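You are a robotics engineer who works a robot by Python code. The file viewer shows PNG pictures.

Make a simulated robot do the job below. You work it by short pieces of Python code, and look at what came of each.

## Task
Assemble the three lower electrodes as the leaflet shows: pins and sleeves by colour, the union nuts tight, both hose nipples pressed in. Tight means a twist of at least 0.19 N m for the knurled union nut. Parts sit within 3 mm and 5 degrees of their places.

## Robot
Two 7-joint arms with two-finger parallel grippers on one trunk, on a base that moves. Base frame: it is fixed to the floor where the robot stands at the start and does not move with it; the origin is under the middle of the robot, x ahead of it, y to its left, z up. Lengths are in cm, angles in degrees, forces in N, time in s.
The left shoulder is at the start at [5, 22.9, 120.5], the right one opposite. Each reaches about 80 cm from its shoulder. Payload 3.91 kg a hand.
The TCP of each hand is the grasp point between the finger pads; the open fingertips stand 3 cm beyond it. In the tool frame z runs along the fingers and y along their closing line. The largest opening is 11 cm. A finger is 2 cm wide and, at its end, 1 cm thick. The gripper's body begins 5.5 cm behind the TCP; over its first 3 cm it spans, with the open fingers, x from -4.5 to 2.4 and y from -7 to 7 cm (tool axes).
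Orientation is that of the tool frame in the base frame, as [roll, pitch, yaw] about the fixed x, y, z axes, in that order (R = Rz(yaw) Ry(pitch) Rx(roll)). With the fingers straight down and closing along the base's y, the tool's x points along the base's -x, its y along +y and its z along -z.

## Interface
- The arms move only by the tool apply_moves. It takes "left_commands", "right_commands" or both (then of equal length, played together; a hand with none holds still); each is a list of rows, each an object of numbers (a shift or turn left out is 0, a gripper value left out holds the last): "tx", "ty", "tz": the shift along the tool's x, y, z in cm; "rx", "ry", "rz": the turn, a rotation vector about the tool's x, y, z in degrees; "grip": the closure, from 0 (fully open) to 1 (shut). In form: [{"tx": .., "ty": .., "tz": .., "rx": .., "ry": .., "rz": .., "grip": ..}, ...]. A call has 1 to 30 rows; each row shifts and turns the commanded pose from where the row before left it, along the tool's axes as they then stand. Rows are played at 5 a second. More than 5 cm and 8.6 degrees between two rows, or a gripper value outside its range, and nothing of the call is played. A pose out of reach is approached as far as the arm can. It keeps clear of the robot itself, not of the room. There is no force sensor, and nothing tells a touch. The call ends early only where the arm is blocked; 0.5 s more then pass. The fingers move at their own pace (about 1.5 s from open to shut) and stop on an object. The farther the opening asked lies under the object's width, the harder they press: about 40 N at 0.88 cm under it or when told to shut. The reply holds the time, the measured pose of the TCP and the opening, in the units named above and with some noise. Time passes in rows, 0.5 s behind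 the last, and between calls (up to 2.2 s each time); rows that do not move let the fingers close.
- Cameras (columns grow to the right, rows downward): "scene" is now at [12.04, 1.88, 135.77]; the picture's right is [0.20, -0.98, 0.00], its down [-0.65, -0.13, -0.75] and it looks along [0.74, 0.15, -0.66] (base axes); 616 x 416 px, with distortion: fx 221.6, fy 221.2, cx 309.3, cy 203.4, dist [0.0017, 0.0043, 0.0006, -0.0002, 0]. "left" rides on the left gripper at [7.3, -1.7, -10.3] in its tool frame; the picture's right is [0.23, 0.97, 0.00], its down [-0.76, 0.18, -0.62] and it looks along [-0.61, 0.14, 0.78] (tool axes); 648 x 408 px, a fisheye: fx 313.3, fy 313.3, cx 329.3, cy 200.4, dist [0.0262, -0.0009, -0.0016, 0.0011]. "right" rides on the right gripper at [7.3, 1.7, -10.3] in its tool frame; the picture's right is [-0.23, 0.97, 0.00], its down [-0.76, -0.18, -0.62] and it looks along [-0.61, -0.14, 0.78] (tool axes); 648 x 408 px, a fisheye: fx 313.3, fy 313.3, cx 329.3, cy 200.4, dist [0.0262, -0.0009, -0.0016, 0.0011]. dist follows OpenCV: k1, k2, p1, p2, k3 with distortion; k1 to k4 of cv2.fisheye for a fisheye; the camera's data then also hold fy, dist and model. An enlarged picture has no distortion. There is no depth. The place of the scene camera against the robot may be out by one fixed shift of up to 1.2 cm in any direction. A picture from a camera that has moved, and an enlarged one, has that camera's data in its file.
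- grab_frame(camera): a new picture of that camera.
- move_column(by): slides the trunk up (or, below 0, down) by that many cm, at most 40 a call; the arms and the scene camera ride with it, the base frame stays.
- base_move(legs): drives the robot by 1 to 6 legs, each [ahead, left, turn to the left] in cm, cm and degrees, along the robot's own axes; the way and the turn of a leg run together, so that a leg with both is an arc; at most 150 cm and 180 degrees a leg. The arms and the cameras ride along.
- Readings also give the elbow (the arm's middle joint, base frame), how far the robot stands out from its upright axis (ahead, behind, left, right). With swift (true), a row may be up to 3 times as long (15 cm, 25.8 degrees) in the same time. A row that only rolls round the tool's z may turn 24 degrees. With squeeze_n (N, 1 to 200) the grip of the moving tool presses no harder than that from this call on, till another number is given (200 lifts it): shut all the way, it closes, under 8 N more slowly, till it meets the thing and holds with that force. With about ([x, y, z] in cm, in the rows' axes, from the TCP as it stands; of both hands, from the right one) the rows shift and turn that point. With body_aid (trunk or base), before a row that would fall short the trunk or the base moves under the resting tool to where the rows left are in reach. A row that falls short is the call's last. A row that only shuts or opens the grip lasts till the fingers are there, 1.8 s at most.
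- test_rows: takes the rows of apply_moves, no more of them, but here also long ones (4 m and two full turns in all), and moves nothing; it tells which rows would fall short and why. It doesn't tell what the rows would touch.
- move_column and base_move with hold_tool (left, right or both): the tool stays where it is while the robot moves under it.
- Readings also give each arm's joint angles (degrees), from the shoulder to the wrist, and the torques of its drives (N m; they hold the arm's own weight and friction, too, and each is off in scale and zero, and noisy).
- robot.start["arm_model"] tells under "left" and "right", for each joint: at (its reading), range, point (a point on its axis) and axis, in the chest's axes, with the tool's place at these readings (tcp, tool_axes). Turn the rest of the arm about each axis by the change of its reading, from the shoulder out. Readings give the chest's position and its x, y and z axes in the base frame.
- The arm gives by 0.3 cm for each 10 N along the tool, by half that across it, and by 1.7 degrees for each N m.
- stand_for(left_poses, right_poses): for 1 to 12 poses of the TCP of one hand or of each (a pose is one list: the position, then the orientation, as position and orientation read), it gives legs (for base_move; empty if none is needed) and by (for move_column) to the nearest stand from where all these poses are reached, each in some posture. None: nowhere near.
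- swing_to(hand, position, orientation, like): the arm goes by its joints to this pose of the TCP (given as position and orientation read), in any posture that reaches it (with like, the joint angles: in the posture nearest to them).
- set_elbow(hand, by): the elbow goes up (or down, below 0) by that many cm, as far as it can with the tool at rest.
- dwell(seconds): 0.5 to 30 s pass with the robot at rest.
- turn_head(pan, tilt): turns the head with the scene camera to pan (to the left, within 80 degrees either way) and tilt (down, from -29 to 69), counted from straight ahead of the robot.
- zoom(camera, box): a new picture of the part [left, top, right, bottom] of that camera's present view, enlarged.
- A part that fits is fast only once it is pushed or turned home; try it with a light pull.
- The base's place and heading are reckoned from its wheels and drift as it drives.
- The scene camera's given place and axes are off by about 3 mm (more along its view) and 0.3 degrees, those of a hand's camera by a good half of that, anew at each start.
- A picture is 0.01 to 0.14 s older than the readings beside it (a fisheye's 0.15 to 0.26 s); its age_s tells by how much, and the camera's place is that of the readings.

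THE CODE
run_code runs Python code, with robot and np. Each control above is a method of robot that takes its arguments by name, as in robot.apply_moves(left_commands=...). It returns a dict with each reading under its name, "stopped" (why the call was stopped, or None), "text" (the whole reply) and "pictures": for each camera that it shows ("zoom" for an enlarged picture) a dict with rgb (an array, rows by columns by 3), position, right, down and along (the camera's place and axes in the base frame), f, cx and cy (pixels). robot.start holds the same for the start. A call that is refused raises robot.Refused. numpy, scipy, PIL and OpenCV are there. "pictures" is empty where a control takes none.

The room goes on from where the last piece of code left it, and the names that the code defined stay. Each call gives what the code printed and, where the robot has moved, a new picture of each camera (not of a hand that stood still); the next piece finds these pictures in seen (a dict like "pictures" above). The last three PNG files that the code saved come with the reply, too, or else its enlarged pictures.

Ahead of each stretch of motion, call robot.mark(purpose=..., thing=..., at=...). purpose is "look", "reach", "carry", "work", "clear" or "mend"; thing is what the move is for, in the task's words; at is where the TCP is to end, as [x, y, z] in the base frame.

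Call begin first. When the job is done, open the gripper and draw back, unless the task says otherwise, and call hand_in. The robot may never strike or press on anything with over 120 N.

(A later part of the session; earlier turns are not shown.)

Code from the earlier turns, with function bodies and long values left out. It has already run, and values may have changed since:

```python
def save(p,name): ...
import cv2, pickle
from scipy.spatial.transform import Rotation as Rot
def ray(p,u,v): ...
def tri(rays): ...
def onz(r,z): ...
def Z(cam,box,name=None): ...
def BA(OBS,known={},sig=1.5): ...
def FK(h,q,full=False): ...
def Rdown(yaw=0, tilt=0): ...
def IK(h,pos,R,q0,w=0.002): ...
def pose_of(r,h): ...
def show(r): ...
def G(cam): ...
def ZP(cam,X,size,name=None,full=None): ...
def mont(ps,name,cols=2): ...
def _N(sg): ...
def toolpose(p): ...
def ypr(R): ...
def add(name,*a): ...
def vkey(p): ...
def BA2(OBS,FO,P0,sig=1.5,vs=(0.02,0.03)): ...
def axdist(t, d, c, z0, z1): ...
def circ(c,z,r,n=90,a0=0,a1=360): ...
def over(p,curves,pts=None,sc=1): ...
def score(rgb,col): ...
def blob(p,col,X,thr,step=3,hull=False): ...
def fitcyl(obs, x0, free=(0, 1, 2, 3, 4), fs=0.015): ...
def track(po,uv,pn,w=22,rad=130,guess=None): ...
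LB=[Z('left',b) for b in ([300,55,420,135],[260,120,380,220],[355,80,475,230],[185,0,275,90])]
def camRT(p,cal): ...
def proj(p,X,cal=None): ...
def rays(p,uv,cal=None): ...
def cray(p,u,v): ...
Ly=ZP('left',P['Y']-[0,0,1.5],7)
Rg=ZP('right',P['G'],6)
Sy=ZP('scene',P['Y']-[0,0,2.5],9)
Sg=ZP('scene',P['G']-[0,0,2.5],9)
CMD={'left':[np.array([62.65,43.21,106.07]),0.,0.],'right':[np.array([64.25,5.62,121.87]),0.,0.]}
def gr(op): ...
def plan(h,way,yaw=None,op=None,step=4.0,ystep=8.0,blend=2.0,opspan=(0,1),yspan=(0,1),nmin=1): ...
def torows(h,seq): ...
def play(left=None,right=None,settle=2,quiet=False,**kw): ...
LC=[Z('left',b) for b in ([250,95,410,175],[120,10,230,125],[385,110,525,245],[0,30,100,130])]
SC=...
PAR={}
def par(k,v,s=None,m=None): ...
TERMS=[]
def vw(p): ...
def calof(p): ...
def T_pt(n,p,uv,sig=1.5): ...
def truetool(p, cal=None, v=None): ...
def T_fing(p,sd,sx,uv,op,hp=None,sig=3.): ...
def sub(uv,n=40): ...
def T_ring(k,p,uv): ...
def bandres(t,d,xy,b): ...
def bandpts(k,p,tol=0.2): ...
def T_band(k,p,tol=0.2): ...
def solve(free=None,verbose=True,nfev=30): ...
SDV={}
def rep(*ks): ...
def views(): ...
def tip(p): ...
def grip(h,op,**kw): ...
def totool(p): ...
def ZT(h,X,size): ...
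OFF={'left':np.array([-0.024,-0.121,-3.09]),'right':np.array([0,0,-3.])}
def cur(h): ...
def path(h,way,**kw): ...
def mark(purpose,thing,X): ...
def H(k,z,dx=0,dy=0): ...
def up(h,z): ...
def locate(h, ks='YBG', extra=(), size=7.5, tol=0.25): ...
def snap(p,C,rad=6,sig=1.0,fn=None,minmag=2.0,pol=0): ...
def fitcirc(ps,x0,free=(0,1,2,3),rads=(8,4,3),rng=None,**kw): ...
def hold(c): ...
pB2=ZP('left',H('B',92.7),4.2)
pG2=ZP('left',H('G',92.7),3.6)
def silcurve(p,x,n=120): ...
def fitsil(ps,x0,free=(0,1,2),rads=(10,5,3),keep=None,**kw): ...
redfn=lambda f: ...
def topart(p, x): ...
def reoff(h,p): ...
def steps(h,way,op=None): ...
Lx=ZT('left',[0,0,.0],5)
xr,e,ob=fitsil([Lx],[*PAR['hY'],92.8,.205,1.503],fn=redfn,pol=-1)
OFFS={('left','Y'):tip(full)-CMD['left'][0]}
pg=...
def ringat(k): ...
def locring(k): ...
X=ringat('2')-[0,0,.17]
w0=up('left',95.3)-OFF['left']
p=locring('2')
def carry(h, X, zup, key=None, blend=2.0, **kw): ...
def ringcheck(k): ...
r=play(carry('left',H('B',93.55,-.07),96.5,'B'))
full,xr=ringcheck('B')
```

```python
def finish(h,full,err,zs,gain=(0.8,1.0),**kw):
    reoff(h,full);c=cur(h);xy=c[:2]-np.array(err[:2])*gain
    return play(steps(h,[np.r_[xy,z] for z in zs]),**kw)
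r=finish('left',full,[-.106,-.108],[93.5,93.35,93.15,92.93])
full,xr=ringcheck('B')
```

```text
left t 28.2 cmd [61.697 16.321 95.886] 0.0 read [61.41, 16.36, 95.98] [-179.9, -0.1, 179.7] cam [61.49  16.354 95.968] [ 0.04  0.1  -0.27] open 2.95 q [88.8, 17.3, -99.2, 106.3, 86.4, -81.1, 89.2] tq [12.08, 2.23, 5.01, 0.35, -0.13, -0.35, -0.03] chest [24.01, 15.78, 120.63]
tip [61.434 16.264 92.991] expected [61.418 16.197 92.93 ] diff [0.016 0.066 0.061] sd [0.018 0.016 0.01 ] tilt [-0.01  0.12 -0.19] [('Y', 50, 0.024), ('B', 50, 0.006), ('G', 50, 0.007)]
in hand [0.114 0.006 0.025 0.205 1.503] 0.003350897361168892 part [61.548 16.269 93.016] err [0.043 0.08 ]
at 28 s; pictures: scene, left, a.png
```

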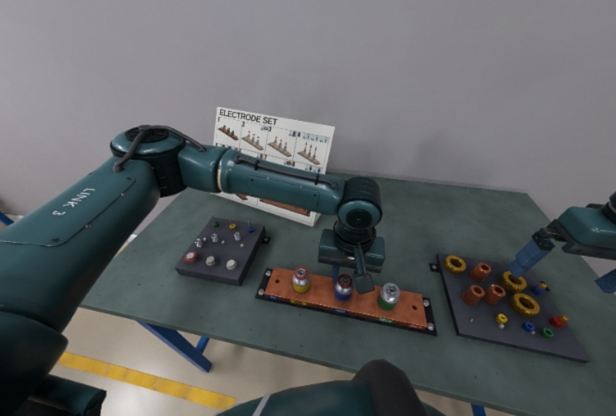

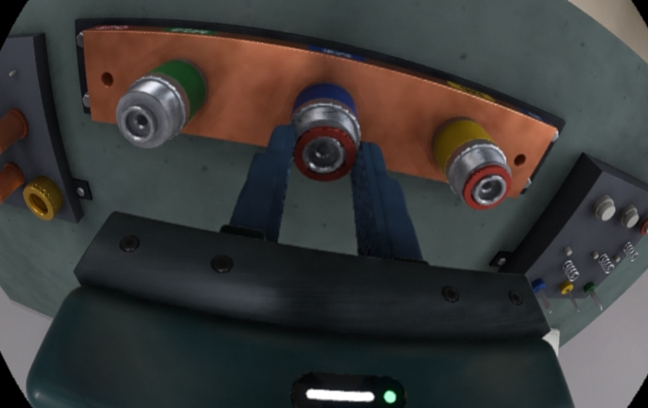

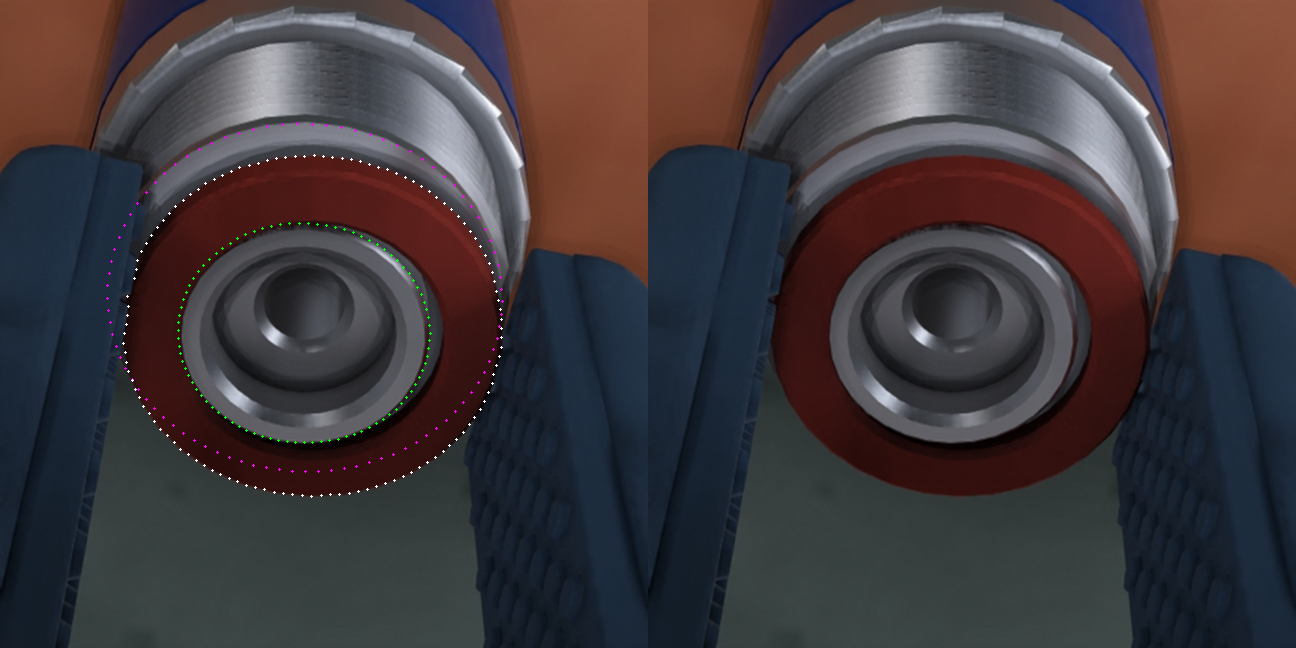

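```python
def ringseat(k):
    full,ims=locate('left')
    Lx=ZT('left',[0,0,.0],5)
    xr,e,ob=fitsil([Lx],[*PAR['h'+k],92.8,.205,1.503],fn=redfn,pol=-1);print('ring',xr,e,PAR['h'+k])
    OFFS['left',k]=tip(full)-CMD['left'][0];print('OFF',OFFS['left',k]);return Lx,xr,e
mark('clear','O-ring',H('B',92.9))
r=grip('left',4.2,settle=2)
Lx,xr,e=ringseat('B');save(Lx,'a.png')
if abs(xr[2]-92.8)<.12 and e<.01:
    X=ringat('3')-[0,0,.19];mark('reach','O-ring',X)
    r=play(carry('left',X,95.5,'tray'))
    p=locring('3');save(p,'b.png')
```

```text
left t 29.2 cmd [61.697 16.321 95.886] 0.0 read [61.45, 16.35, 95.79] [-179.9, -0.1, 179.7] cam [61.515 16.199 95.895] [-0.1   0.17 -0.19] open 4.24 q [88.7, 17.3, -99.3, 106.2, 86.3, -81.0, 89.2] tq [13.13, -0.01, 5.88, 0.66, -0.07, 0.04, -0.05] chest [24.02, 15.8, 120.63]
tip [61.434 16.293 92.872] expected [61.418 16.197 92.93 ] diff [ 0.016  0.096 -0.058] sd [0.018 0.016 0.01 ] tilt [-0.06  0.19 -0.18] [('Y', 50, 0.024), ('B', 50, 0.006), ('G', 50, 0.007)]
ring [61.482 16.24  92.874  0.205  1.503] 0.003789500358646003 [61.505 16.19 ]
OFF [-0.263 -0.028 -3.014]
left t 33.3 cmd [62.683 54.698 91.916] 0.0 read [62.58, 54.7, 91.81] [-180.0, -0.1, 179.7] cam [62.671 54.645 91.815] [-0.06  0.26 -0.26] open 4.24 q [84.1, 78.0, -101.7, 109.6, 82.9, -74.1, 32.6] tq [8.01, 2.08, 5.56, 0.96, -0.06, 0.02, 0.0] chest [24.02, 15.8, 120.62]
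tip [62.658 54.57  88.813] expected [62.652 54.632 88.851] ring [62.652 54.632 89.041] [0.016 0.016 0.027]
at 33 s; pictures: scene, left, a.png, b.png
```

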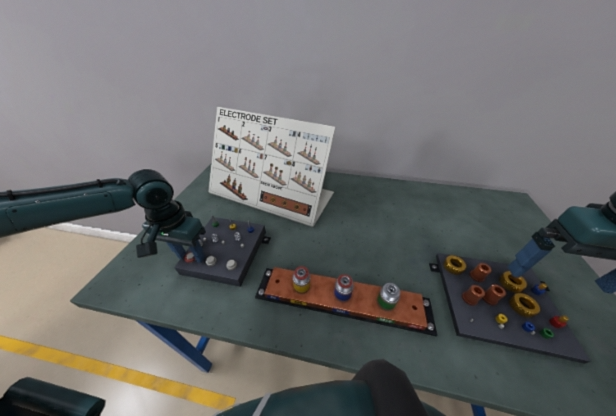

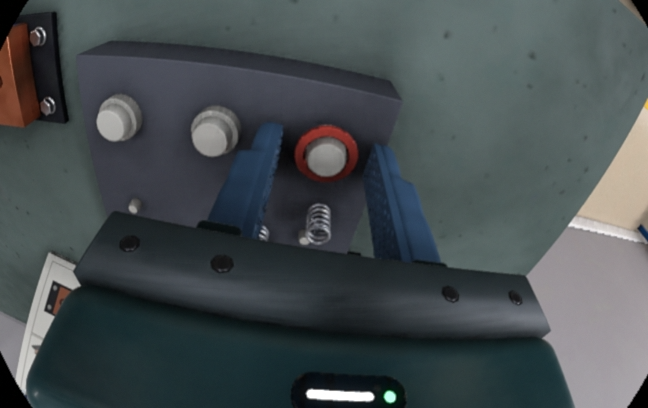

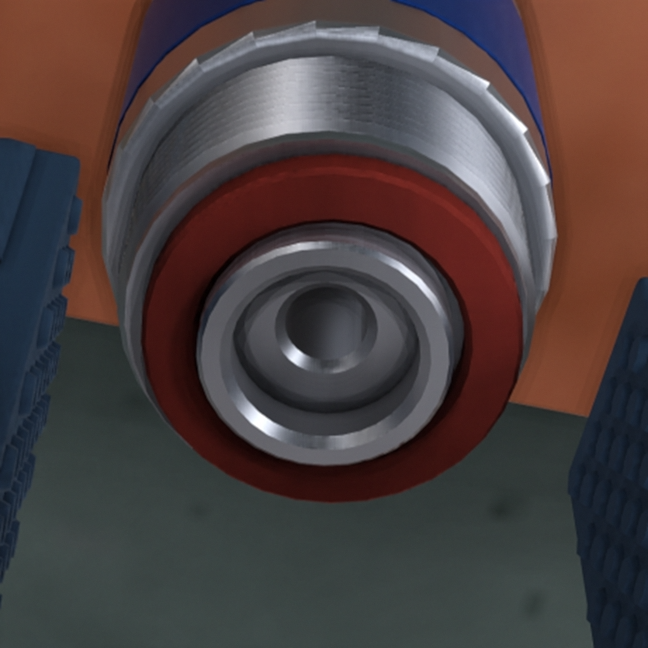

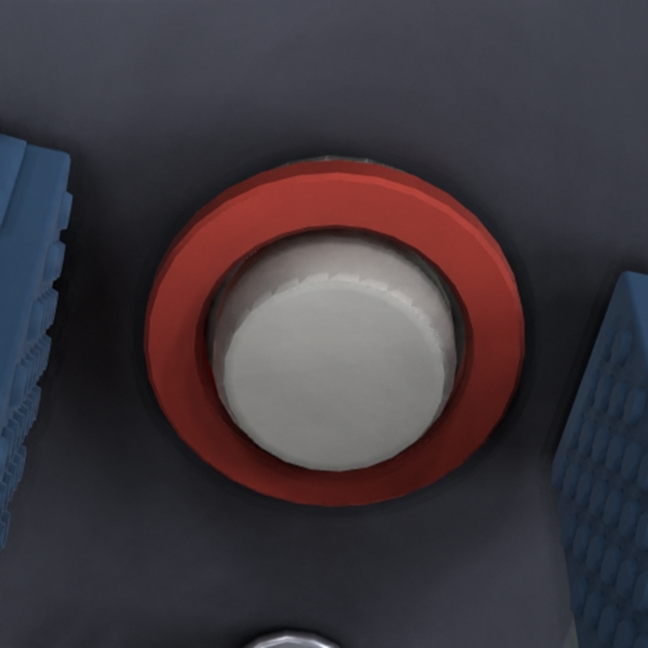

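```python
SP3a=Z('left',[285,185,355,255]);
r=grip('left',0,squeeze_n=10,settle=0,quiet=True);print(r['left_opening'])
mark('carry','O-ring',H('G',92.9))
OFFS['left','G']=OFFS['left','B']+[-.05,0,0]
r=play(carry('left',H('G',93.5,-.03),96.5,'G'))
full,xr=ringcheck('G')
r=robot.dwell(seconds=1.0)
full,xr=ringcheck('G')
```

```text
2.96
left t 39.6 cmd [61.818  6.675 96.514] 0.0 read [61.59, 6.69, 96.47] [-180.0, -0.1, 179.7] cam [61.643  6.706 96.558] [-0.11  0.07 -0.18] open 2.96 q [90.2, -0.4, -97.9, 90.3, 90.3, -82.1, 90.5] tq [13.02, 0.78, 5.9, 0.45, -0.04, 0.04, -0.02] chest [24.0, 15.83, 119.71]
tip [61.587  6.624 93.658] expected [61.505  6.647 93.5  ] diff [ 0.083 -0.022  0.158] sd [0.015 0.018 0.018] tilt [-0.1   0.08 -0.17] [('Y', 50, 0.024), ('B', 50, 0.006), ('G', 50, 0.009)]
in hand [ 0.007 -0.007  0.149  0.205  1.503] 0.004607364219685661 part [61.595  6.618 93.808] err [ 0.06  -0.029]
tip [61.557  6.63  93.612] expected [61.505  6.647 93.5  ] diff [ 0.052 -0.017  0.112] sd [0.015 0.018 0.018] tilt [-0.09  0.11 -0.17] [('Y', 50, 0.03), ('B', 50, 0.007), ('G', 50, 0.007)]
in hand [ 0.016 -0.008  0.128  0.205  1.503] 0.0044389697182111165 part [61.573  6.622 93.741] err [ 0.038 -0.025]
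at 41 s; pictures: scene, left, a.png
```

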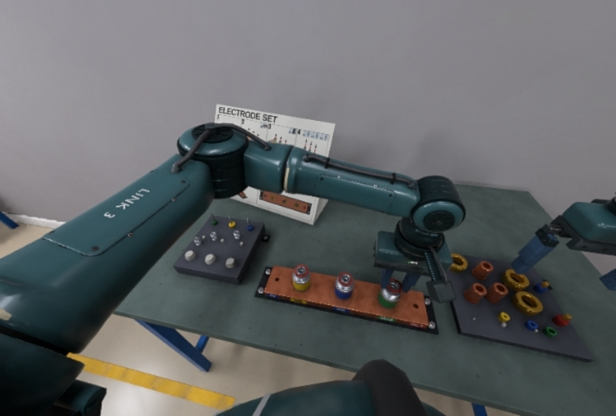

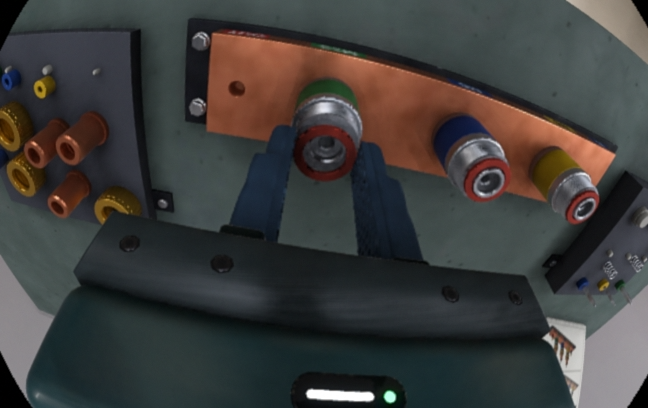

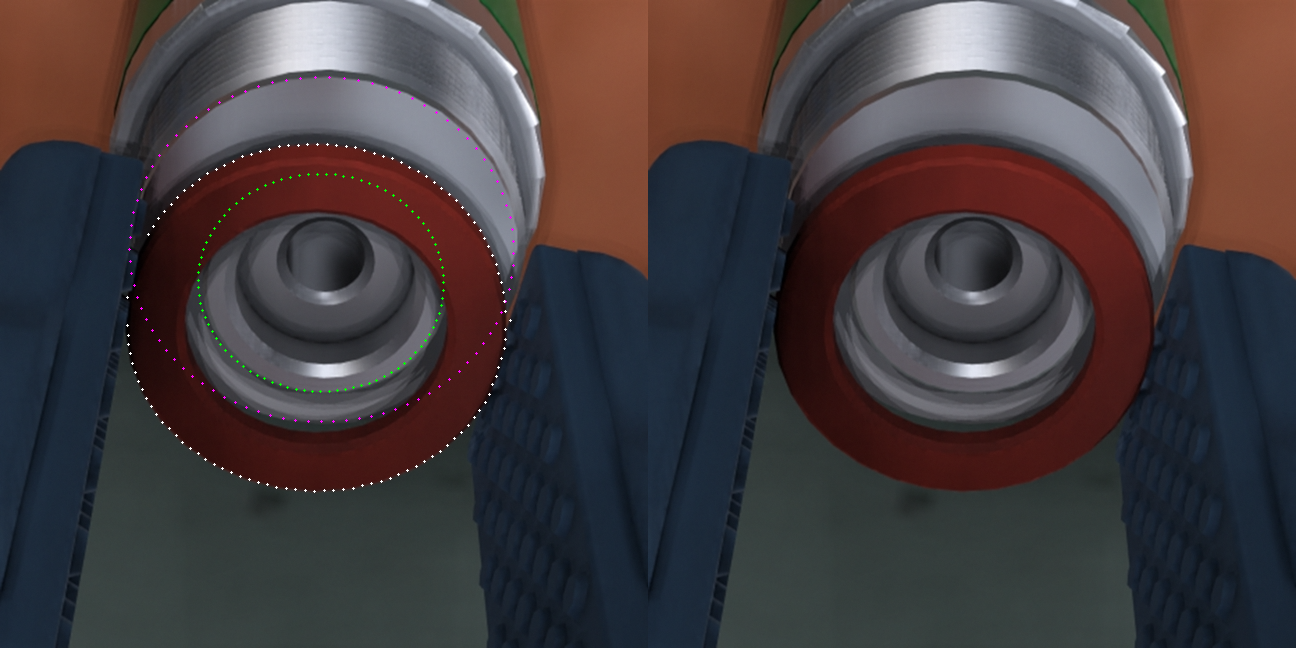

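```python
r=finish('left',full,[.038,-.025],[93.45,93.25,93.05,92.93],gain=(.7,.7))
full,xr=ringcheck('G')
```

```text
left t 41.9 cmd [61.791  6.692 95.832] 0.0 read [61.63, 6.73, 95.88] [-180.0, -0.1, 179.7] cam [61.594  6.778 95.808] [ 0.04  0.27 -0.08] open 2.96 q [89.6, -0.3, -98.3, 90.3, 89.8, -81.7, 90.5] tq [12.61, 0.84, 5.16, -0.1, -0.29, 0.11, -0.08] chest [23.97, 15.84, 119.71]
tip [61.497  6.696 92.953] expected [61.53   6.648 92.93 ] diff [-0.033  0.048  0.023] sd [0.015 0.017 0.018] tilt [ 0.08  0.27 -0.11] [('Y', 50, 0.032), ('B', 50, 0.008), ('G', 50, 0.009)]
in hand [ 0.017 -0.006  0.13   0.205  1.503] 0.004639707353115474 part [61.515  6.69  93.083] err [-0.02   0.043]
at 42 s; pictures: scene, left, a.png
```

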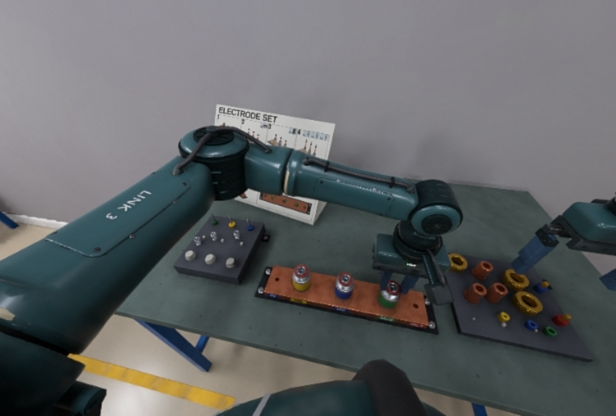

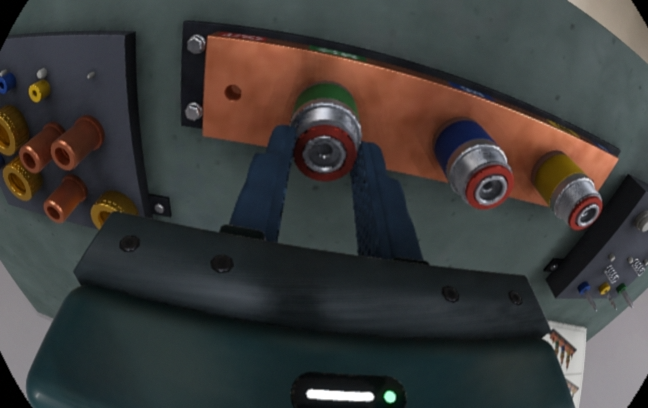

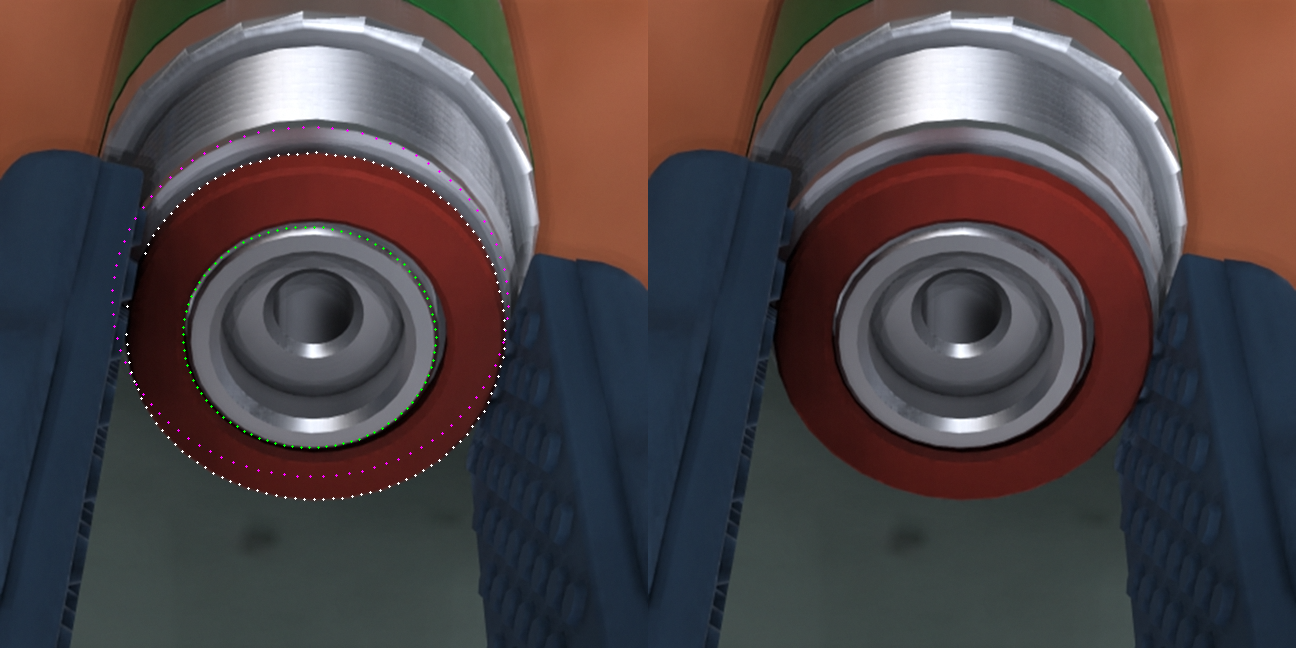

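```python
mark('clear','O-ring',H('G',92.9))
r=grip('left',3.8,settle=1)
Lx,xr,e=ringseat('G')
solve();rep('left','band','hY','hB','hG','ltFR','ltBR','ltFL','pinB','pinY','pinG','peg1','peg2','peg3')
SD1=Z('scene',[188,222,252,256]);SD2=Z('scene',[205,212,262,240])
mont([Lx,LB[1],LB[2],SP3a,SD1,SD2],'a.png',3)
```

```text
left t 42.7 cmd [61.791  6.692 95.832] 0.0 read [61.63, 6.74, 95.83] [-180.0, -0.2, 179.7] cam [61.592  6.778 95.756] [ 0.05  0.28 -0.08] open 3.74 q [89.5, -0.3, -98.3, 90.3, 89.7, -81.7, 90.6] tq [13.5, 1.38, 5.96, 0.46, -0.02, -0.02, -0.04] chest [24.0, 15.83, 119.7]
tip [61.499  6.7   92.854] expected [61.53   6.648 92.93 ] diff [-0.031  0.053 -0.076] sd [0.015 0.017 0.018] tilt [ 0.09  0.28 -0.12] [('Y', 50, 0.03), ('B', 50, 0.007), ('G', 50, 0.007)]
ring [61.529  6.671 92.868  0.205  1.503] 0.0036986718756240045 [61.535  6.647]
OFF [-0.292  0.008 -2.978]
its 10 median |r| 0.4002019367403786
left [ 0.241 -0.132  0.028 -0.008 -0.092  0.191] +- [0.014 0.022 0.067 0.044 0.039 0.037]
band [ 1.941 88.185 90.743] +- [0.002 0.067 0.066]
hY [61.442 25.693] +- [0.038 0.019]
hB [61.483 16.206] +- [0.038 0.018]
hG [61.518  6.698] +- [0.039 0.02 ]
ltFR [59.499 40.701 88.309] +- [0.047 0.033 0.089]
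ltBR [77.26  40.743 88.467] +- [0.076 0.04  0.098]
ltFL [59.458 57.551 88.248] +- [0.083 0.162 0.165]
pinB [74.373 43.692 92.614] +- [0.07  0.041 0.09 ]
pinY [74.407 49.206 92.515] +- [0.102 0.056 0.131]
pinG [74.342 54.679 92.507] +- [0.119 0.101 0.152]
peg1 [68.753 43.707 88.981] +- [0.082 0.033 0.138]
peg2 [68.85  49.262 88.742] +- [0.124 0.077 0.233]
peg3 [68.757 54.733 88.886] +- [0.115 0.108 0.171]
at 43 s; pictures: scene, left, a.png
```

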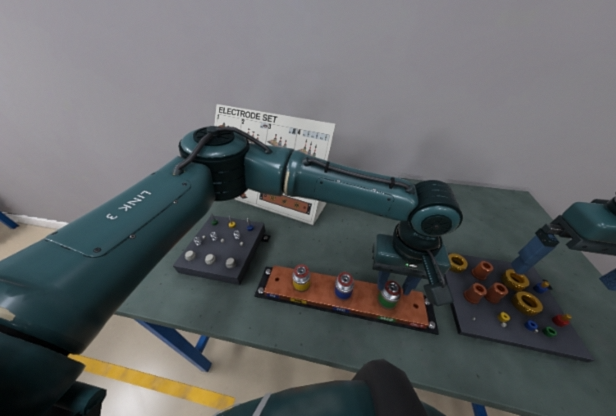

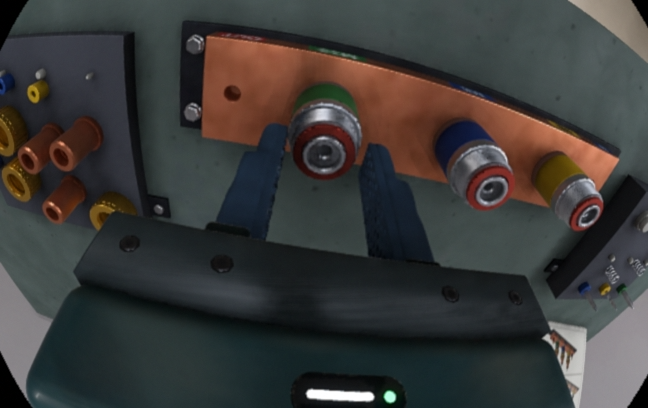

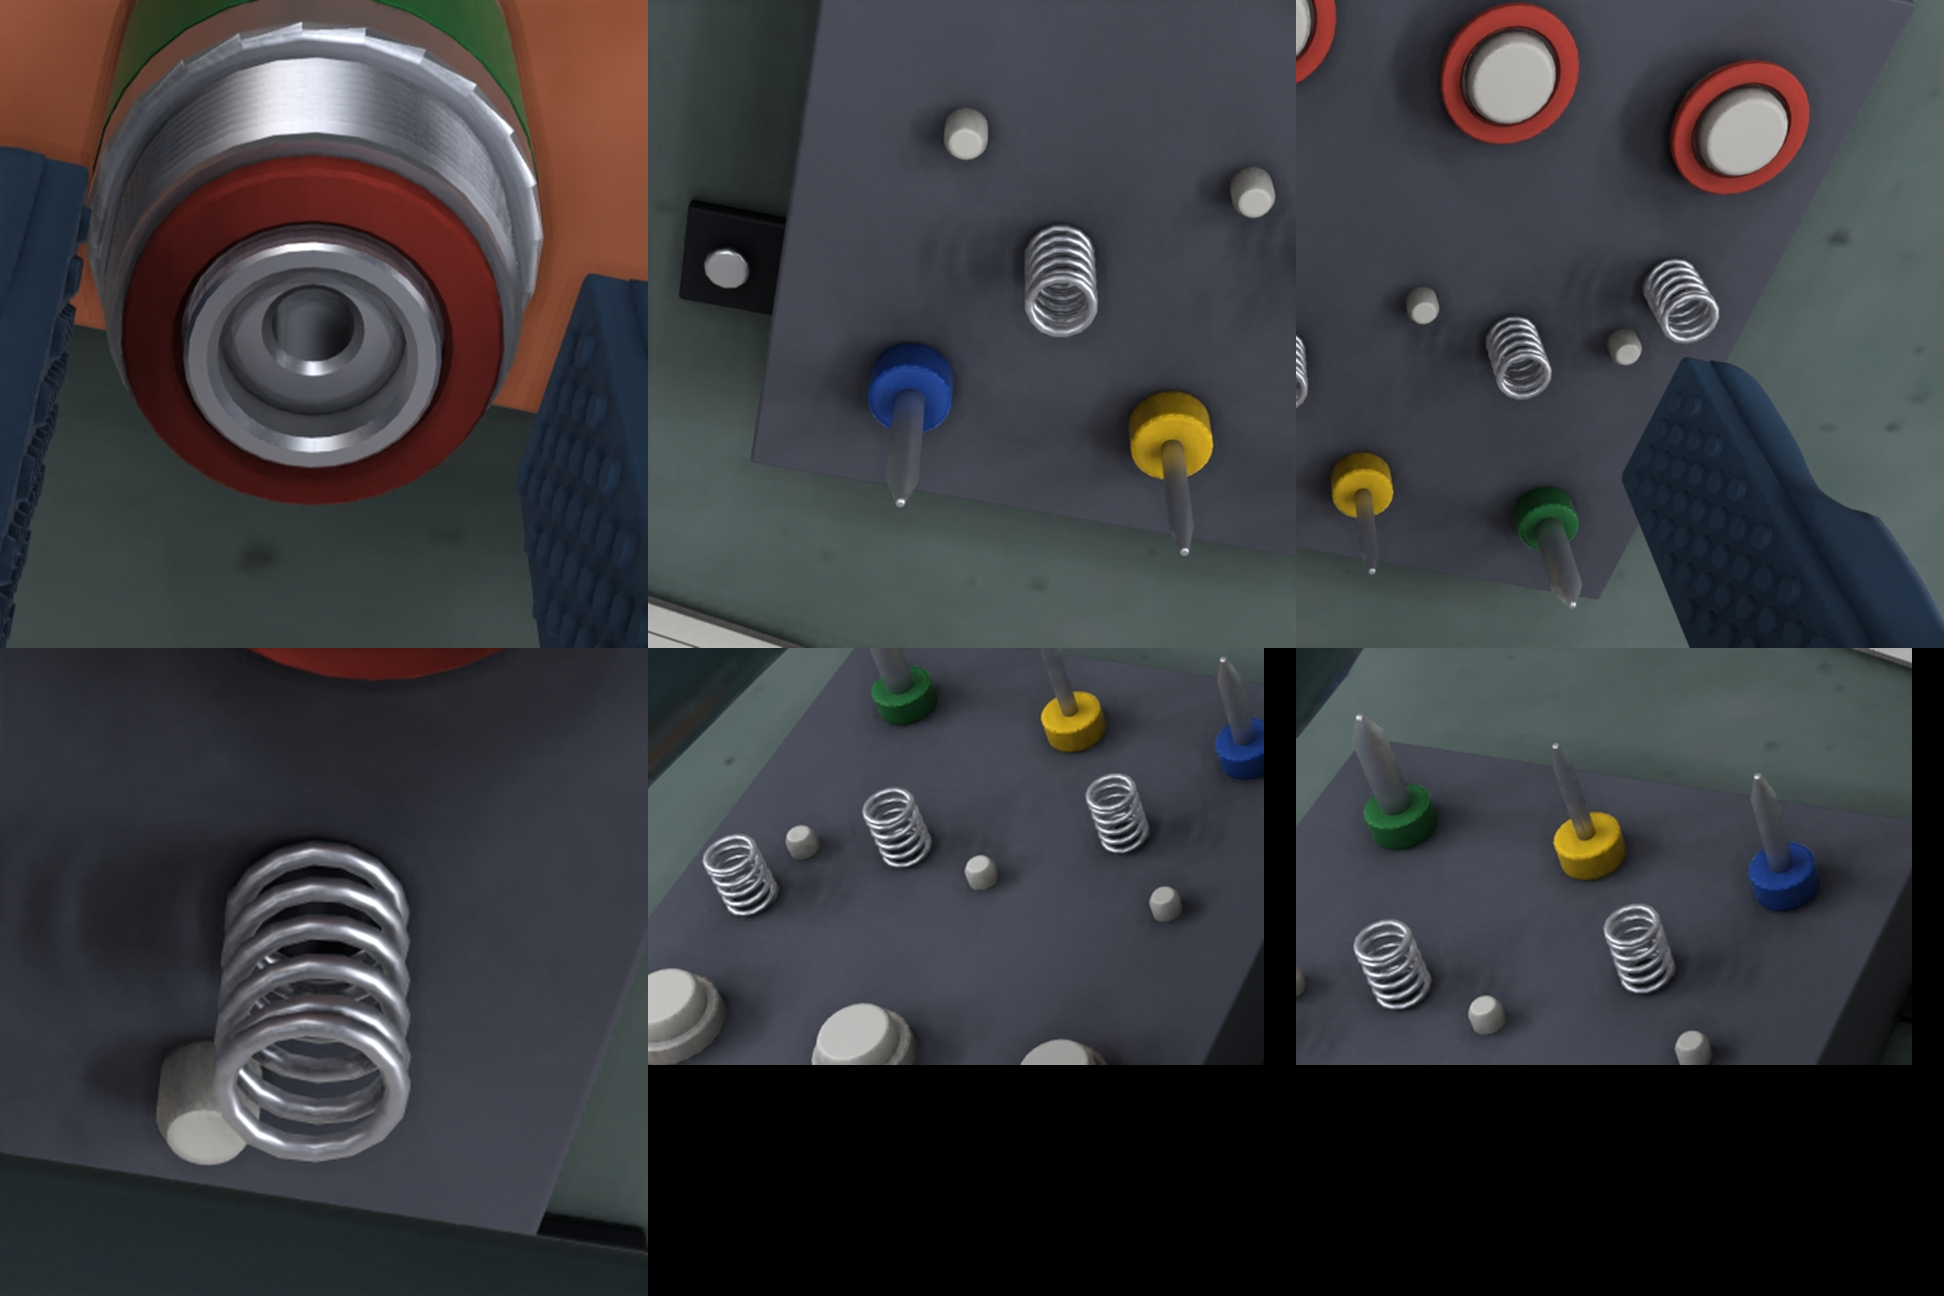

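```python
def refine(p,uv,rad=2.5):
    f=cv2.GaussianBlur(p['rgb'].astype(np.float32),(0,0),.9);t,d=rays(p,uv);return f
def bandcurves(p,k):
    xy,b=PAR['h'+k],PAR['band'];t=camRT(p,calof(p))[1];w=t[:2]-xy;a=np.degrees(np.arctan2(w[1],w[0]));ha=np.degrees(np.arccos(min(.99,b[0]/np.linalg.norm(w))))
    out=[circ(xy,b[1],b[0],22,a-ha+6,a+ha-6),circ(xy,b[2],b[0],18,a-ha+20,a+ha-20)]
    for s in (-1,1):
        an=np.radians(a+s*ha);out.append(np.c_[np.full(5,xy[0]+b[0]*np.cos(an)),np.full(5,xy[1]+b[0]*np.sin(an)),np.linspace(b[1]+.2,b[1]+1.5,5)])
    return out
CF={'Y':lambda f:(f[...,1]-f[...,2])*1.5,'B':lambda f:f[...,2]-f[...,0],'G':lambda f:f[...,1]-f[...,0]}
def T_band2(k,p,rad=5):
    cs=[snap(p,C,rad,fn=CF[k],minmag=3) for C in bandcurves(p,k)];n=[len(c) for c in cs];uv=np.concatenate(cs);top=np.zeros(len(uv),bool);top[n[0]:n[0]+n[1]]=True
    if len(uv)<10: return None
    def f(c,v,xy,b):
        t,d=rays(p,uv,c+v);return (np.where(top,axdist(t,d,xy,b[2],b[2]),axdist(t,d,xy,b[1],b[2]))-b[0])/0.02
    return ([p['cam'],vw(p),'h'+k,'band'],f,('band',k,p,uv))
def resid(T): return T[1](*[PAR[k] for k in T[0]])
def rebands(rad=5,only=None):
    for i,T in enumerate(TERMS):
        if T[2][0]=='band' and (only is None or T[0][1]==only):
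            N=T_band2(T[2][1],T[2][2],rad)
            if N: TERMS[i]=N
rebands(6);solve();rebands(3);solve();rep('scene','left','right','fing','band','hY','hB','hG','ringdim')
print([(T[2][1],T[0][0][0],round(float(np.median(abs(resid(T)))*.02),3)) for T in TERMS if T[2][0]=='band'])
bt=[T for T in TERMS if T[2][0]=='band'][-3:]
mont([over(T[2][2],bandcurves(T[2][2],T[2][1]),T[2][3]) for T in bt],'a.png',3)
```

```text
its 5 median |r| 0.20349014189168235
its 2 median |r| 0.20242402578608543
scene [-0.72  -0.447 -0.001  0.032 -0.367  0.069] +- [0.064 0.067 0.076 0.068 0.063 0.05 ]
left [ 0.251 -0.131  0.035 -0.022 -0.114  0.201] +- [0.013 0.02  0.067 0.035 0.036 0.036]
right [-0.076 -0.107 -0.281 -0.214 -0.073 -0.014] +- [0.019 0.027 0.069 0.073 0.054 0.046]
fing [-0.021  0.07   0.001] +- [0.008 0.024 0.02 ]
band [ 1.958 88.215 90.789] +- [0.002 0.067 0.066]
hY [61.462 25.699] +- [0.038 0.019]
hB [61.489 16.22 ] +- [0.038 0.018]
hG [61.512  6.733] +- [0.039 0.02 ]
ringdim [ 1.5   89.109  0.214] +- [0.003 0.067 0.007]
[('Y', 'l', 0.003), ('Y', 's', 0.005), ('G', 's', 0.002), ('B', 's', 0.005), ('Y', 'l', 0.006), ('G', 'r', 0.011), ('B', 'r', 0.007), ('Y', 'r', 0.005), ('Y', 'l', 0.002), ('B', 'l', 0.004), ('G', 'l', 0.003), ('Y', 'l', 0.003), ('B', 'l', 0.004), ('G', 'l', 0.003), ('Y', 'l', 0.003), ('B', 'l', 0.004), ('G', 'l', 0.006), ('Y', 'l', 0.004), ('B', 'l', 0.004), ('G', 'l', 0.005), ('Y', 'l', 0.004), ('B', 'l', 0.003), ('G', 'l', 0.003), ('Y', 'l', 0.004), ('B', 'l', 0.004), ('G', 'l', 0.003), ('Y', 'l', 0.004), ('B', 'l', 0.003), ('G', 'l', 0.002), ('Y', 'l', 0.005), ('B', 'l', 0.004), ('G', 'l', 0.003), ('Y', 'l', 0.004), ('B', 'l', 0.003), ('G', 'l', 0.003), ('Y', 'l', 0.004), ('B', 'l', 0.005), ('G', 'l', 0.003), ('Y', 'l', 0.004), ('B', 'l', 0.004), ('G',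 'l', 0.004)]
at 43 s; pictures: a.png
```

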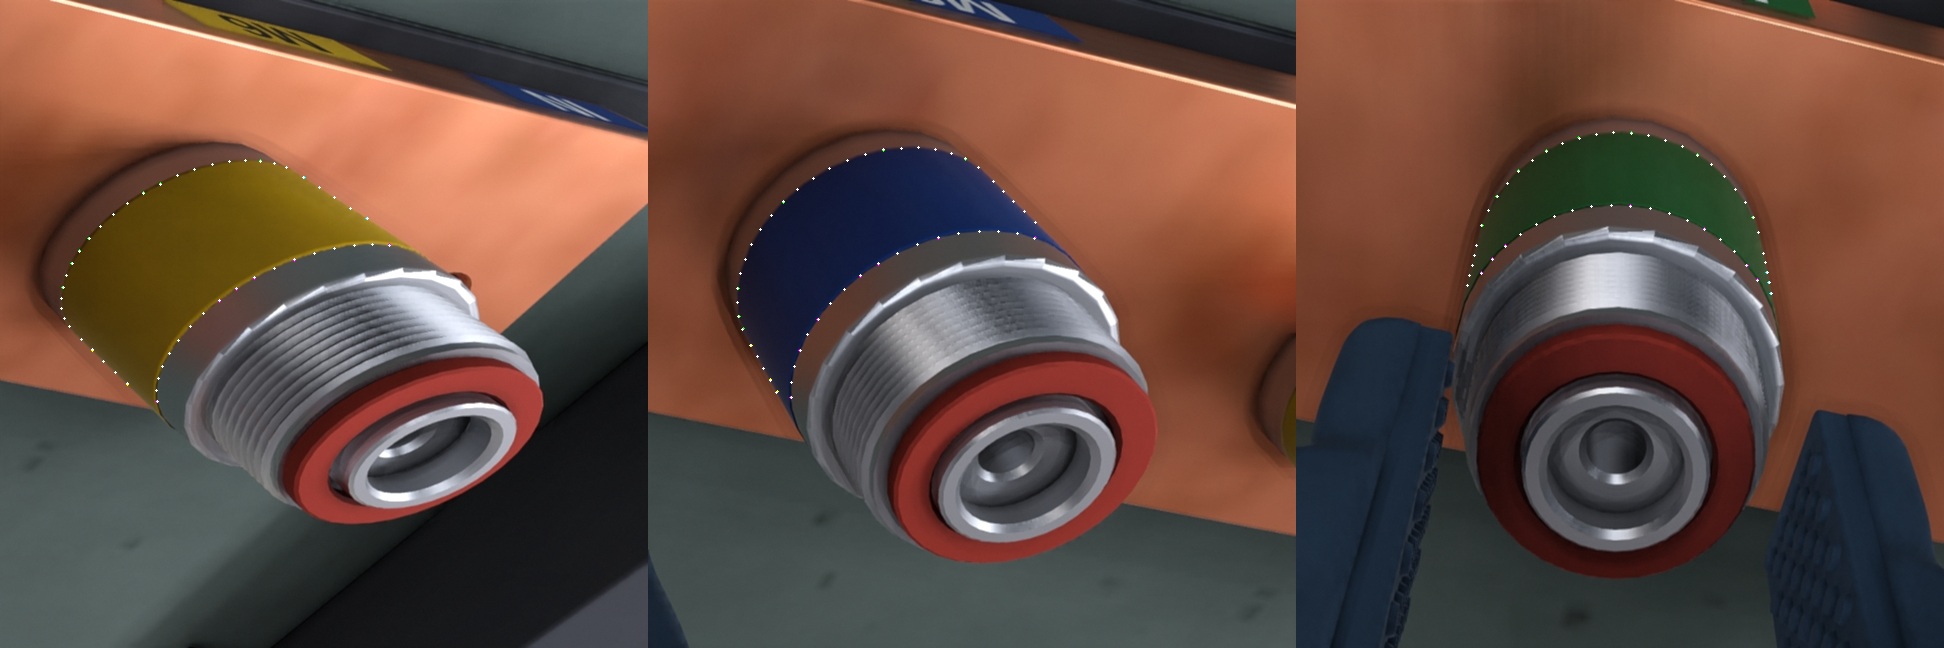

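```python
def locate(h,ks='YBG',size=7.5,rad0=20,verbose=True):
    full=G(h);v=vw(full);ims=[]
    TERMS[:]=[T for T in TERMS if not(T[2][0]=='band' and T[0][1]==v)]
    t,R=toolpose(full);d=cur(h)-(t+R@[0,0,3.]);Rc,_=camRT(full,np.zeros(6));PAR[v][:3]=Rc.T@d
    for k in ks:
        u=proj(full,H(k,89.5))
        if not(15<u[0]<633 and 8<u[1]<270): continue
        p=ZP(h,H(k,90.3),size,full=full);T=T_band2(k,p,rad0)
        if T: TERMS.append(T)
    solve([v],verbose=False);rebands(6,v);solve([v],verbose=False);rebands(3,v);solve([v],verbose=False)
    X=tip(full);TT=[T for T in TERMS if T[2][0]=='band' and T[0][1]==v]
    if verbose: print('tip',X,'expected',cur(h),'diff',X-cur(h),'tilt',np.round(np.degrees(Rot.from_matrix(truetool(full)[1]@Rdown(CMD[h][1]).T).as_rotvec()),2),[(T[2][1],len(T[2][3]),round(float(np.median(abs(resid(T)))*.02),3)) for T in TT])
    return full,[(T[2][1],T[2][2],T[2][3]) for T in TT]
full,ims=locate('left');OFFS['left','G']=tip(full)-CMD['left'][0];OFF['left']=OFFS['left','G'].copy();print(OFF)
for nm,z,rr in (('flat',92.9,1.6),('bossO',93.3,.97)):
    for k,ps in (('B',[pB2,SC[3]]),('G',[pG2,Sg,Rg]),('Y',[Ly,Sy])):
        x,e,ob=fitcirc(ps,np.r_[PAR['h'+k],z,rr],free=(2,3));print(nm,k,x,round(e,3))
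for nm,z,rr,rg in (('recess top',93.36,.8,None),('recess bore',93.28,.7,None),('floor',92.9,.68,(-70,70)),('hole',92.9,.41,None),('holeI',92.8,.3,(-70,70))):
    x,e,ob=fitcirc([Lx,pB2] if 0 else [Lx],np.r_[PAR['hG'],z,rr],free=(2,3),rng=rg,rads=(6,3));print(nm,x,round(e,3))
for k in '23': 
    Tk=[T for T in TERMS if T[2][0]=='ring' and T[2][1]==k and T[2][2]['position'][2]<103 and abs(T[2][2]['position'][1]-PAR['ring'+k][1])<3][0];print(k,tip(Tk[2][2]))
solve_pts=lambda n,*a:[T_pt(n,a[i],a[i+1],2.5) for i in range(0,len(a),2)]
solve_pts('sp1',LB[1],(413,306),SD1,(463,146),SD2,(337,276));solve_pts('sp2',LB[2],(228,375),SD1,(241,159),SD2,(88,292));solve_pts('sp3',LB[2],(397,320),SD1,(80,207),SP3a,(312,443),LC[2],(376,543))
solve_pts('peg1',SD1,(515,248),SD2,(395,394));solve_pts('peg2',SD1,(332,217),SD2,(189,358));solve_pts('peg3',SD1,(153,186),SP3a,(205,490))
solve_pts('pinB',SD1,(575,11),SD2,(462,128));solve_pts('pinY',SD2,(260,98));solve_pts('pinG',SD2,(63,69))
for k in ('sp1','sp2','sp3'): PAR[k]=np.array([69,50,90.])
solve(['sp1','sp2','sp3','peg1','peg2','peg3','pinB','pinY','pinG',vkey(SD1)]);rep('sp1','sp2','sp3','peg1','peg2','peg3','pinB','pinY','pinG','ltFR','ltBR')
def spr(c,z1,z0,r=.6): return [circ(c,z1,r,40),circ(c,z0,r,40)]
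mont([over(SP3a,spr(PAR['sp3'],PAR['sp3'][2],88.4)),over(LC[2],spr(PAR['sp3'],PAR['sp3'][2],88.4)),over(SD1,spr(PAR['sp3'],PAR['sp3'][2],88.4)+spr(PAR['sp2'],PAR['sp3'][2],88.4)+spr(PAR['sp1'],PAR['sp3'][2],88.4))],'a.png',3)
```

```text
tip [61.531  6.772 92.806] expected [61.53   6.648 92.93 ] diff [ 0.001  0.124 -0.124] tilt [ 0.04  0.29 -0.19] [('Y', 50, 0.004), ('B', 50, 0.005), ('G', 50, 0.003)]
{'left': array([-0.26 ,  0.08 , -3.026]), 'right': array([ 0.,  0., -3.])}
flat B [61.489 16.22  92.85   1.597] 0.003
flat G [61.512  6.733 92.869  1.595] 0.009
flat Y [61.462 25.699 92.858  1.598] 0.004
bossO B [61.489 16.22  93.283  0.987] 0.006
bossO G [61.512  6.733 93.293  0.963] 0.011
bossO Y [61.462 25.699 93.303  0.979] 0.017
recess top [61.512  6.733 93.365  0.818] 0.003
recess bore [61.512  6.733 93.286  0.736] 0.003
floor [61.512  6.733 92.717  0.732] 0.004
hole [61.512  6.733 92.868  0.408] 0.003
holeI [61.512  6.733 92.79   0.325] 0.002
2 [62.602 49.172 88.934]
3 [62.632 54.591 88.833]
its 5 median |r| 0.21557831274708028
sp1 [70.952 45.999 90.283] +- [0.117 0.068 0.173]
sp2 [69.223 51.807 90.297] +- [0.167 0.152 0.256]
sp3 [66.777 55.142 90.357] +- [0.048 0.022 0.052]
peg1 [68.759 43.72  88.996] +- [0.053 0.02  0.09 ]
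peg2 [68.791 49.236 88.899] +- [0.077 0.053 0.142]
peg3 [68.692 54.655 89.067] +- [0.042 0.021 0.047]
pinB [74.369 43.701 92.645] +- [0.05  0.03  0.057]
pinY [74.387 49.211 92.57 ] +- [0.082 0.045 0.101]
pinG [74.304 54.664 92.597] +- [0.104 0.092 0.128]
ltFR [59.505 40.711 88.316] +- [0.047 0.032 0.088]
ltBR [77.254 40.757 88.512] +- [0.076 0.04  0.098]
at 43 s; pictures: a.png
```

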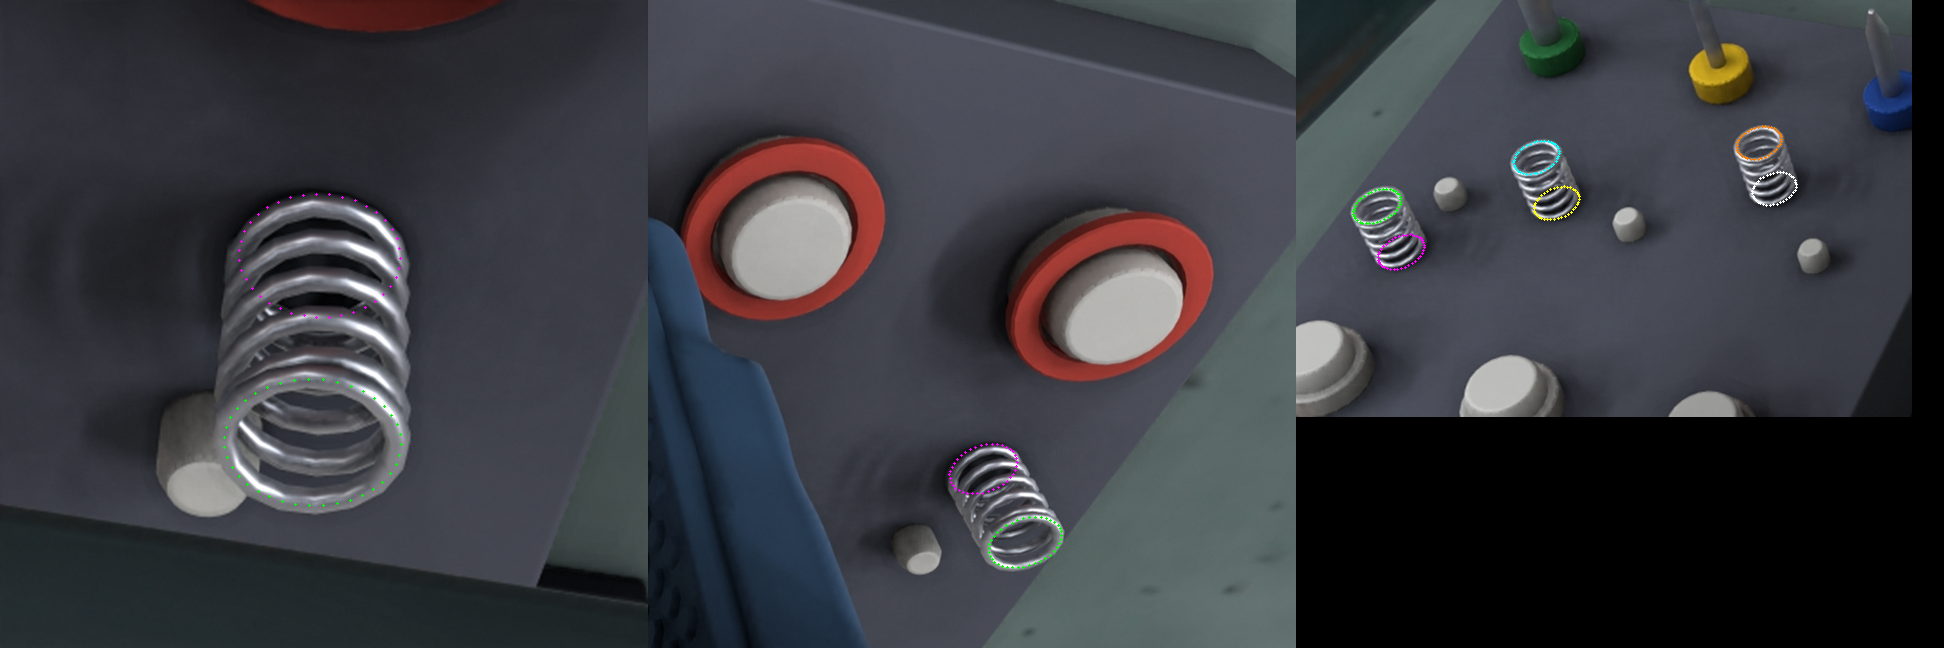

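```python
OFFS['left','tray']=np.array([-.06,-.05,-3.04])
OFFS['left','B']=np.array([-.25,.01,-3.03]);OFFS['left','Y']=np.array([-.2,0,-3.02])
ZT0=88.40
X=np.r_[PAR['sp1'][:2],ZT0+1.0];mark('reach','spring',X)
r=play(carry('left',X,95.3,'tray',op=2.7,opspan=(.2,.8),blend=2.5),settle=3)
def springfit(h='left',x0=(0,0,-1.0),free=(0,1,2)):
    Lx=ZT(h,[0,0,0],4);q=totool(Lx)
    x,e,ob=fitsil([q],[*x0,1.9,.655],free=free,rads=(22,10,5),fn=lambda f:f.mean(2),pol=-1,minmag=8);return Lx,q,x,e,ob
Lx,q,x,e,ob=springfit();print(x,e)
mont([over(q,[circ(x,x[2],x[4]),circ(x,x[2]+x[3],x[4])],ob[0][1]),Lx],'a.png')
```

```text
left t 47.0 cmd [71.012 46.049 92.44 ] 0.0 read [70.89, 46.07, 92.24] [-179.6, 0.1, 179.7] cam [70.875 45.885 92.311] [-0.31 -0.08 -0.38] open 2.7 q [89.0, 57.2, -103.5, 97.6, 87.7, -75.6, 40.5] tq [11.82, 1.22, 5.74, 0.41, -0.04, -0.01, -0.02] chest [23.97, 15.75, 119.5]
[ 0.146  0.061 -1.02   1.9    0.655] 0.010576459786581338
at 47 s; pictures: scene, left, a.png
```

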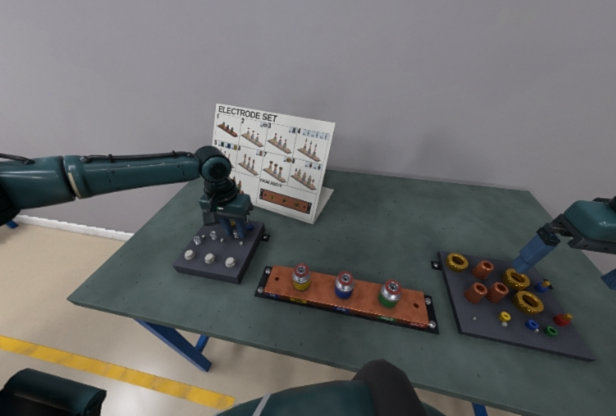

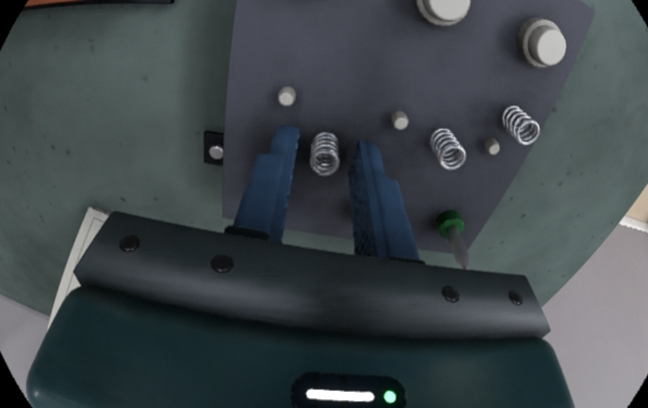

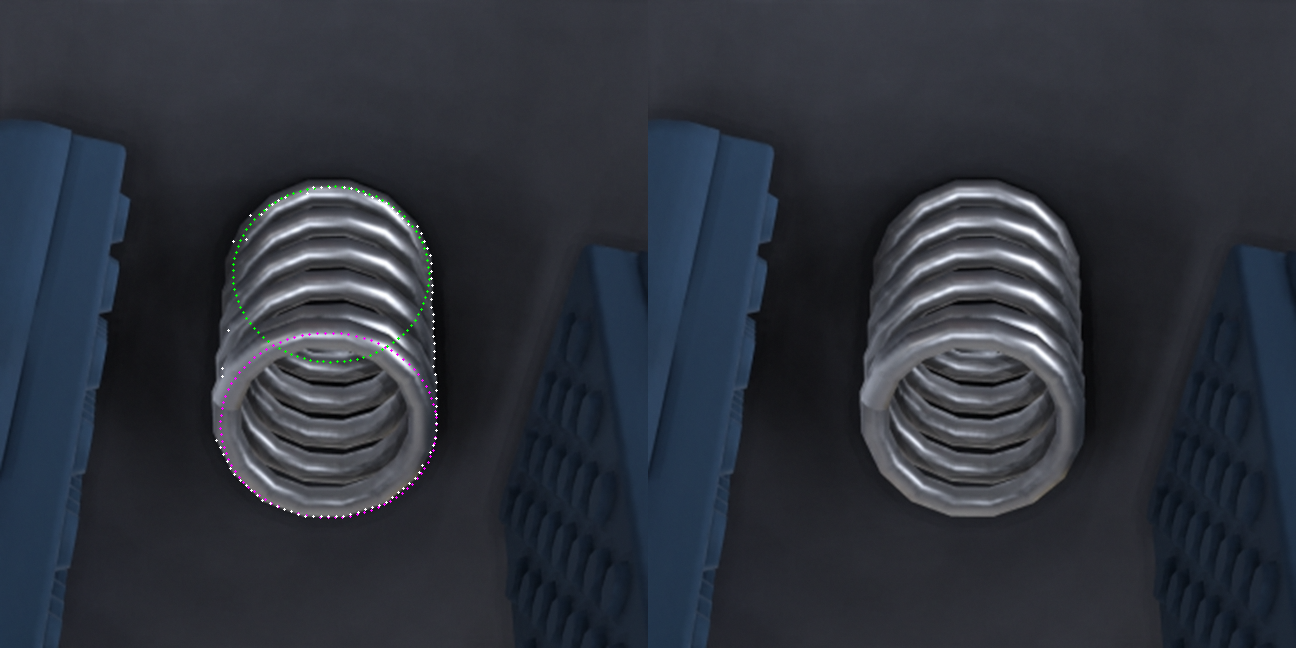

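```python
full=G('left')
ks=['peg1','peg2','peg3','post3','tab'];pp=[ZP('left',PAR[k],3 if k!='post3' else 4,full=full) for k in ks]+[Z('left',[420,195,490,275])]
mont([over(p,[PAR[k]]) for p,k in zip(pp,ks+['pinG'])],'a.png',3)
print([proj(p,PAR[k]) for p,k in zip(pp,ks+['pinG'])])
```

```text
[array([333.967, 338.441]), array([312.225, 335.948]), array([304.552, 336.423]), array([264.886, 371.836]), array([332.165, 329.927]), array([442.289, 599.685])]
at 47 s; pictures: a.png
```

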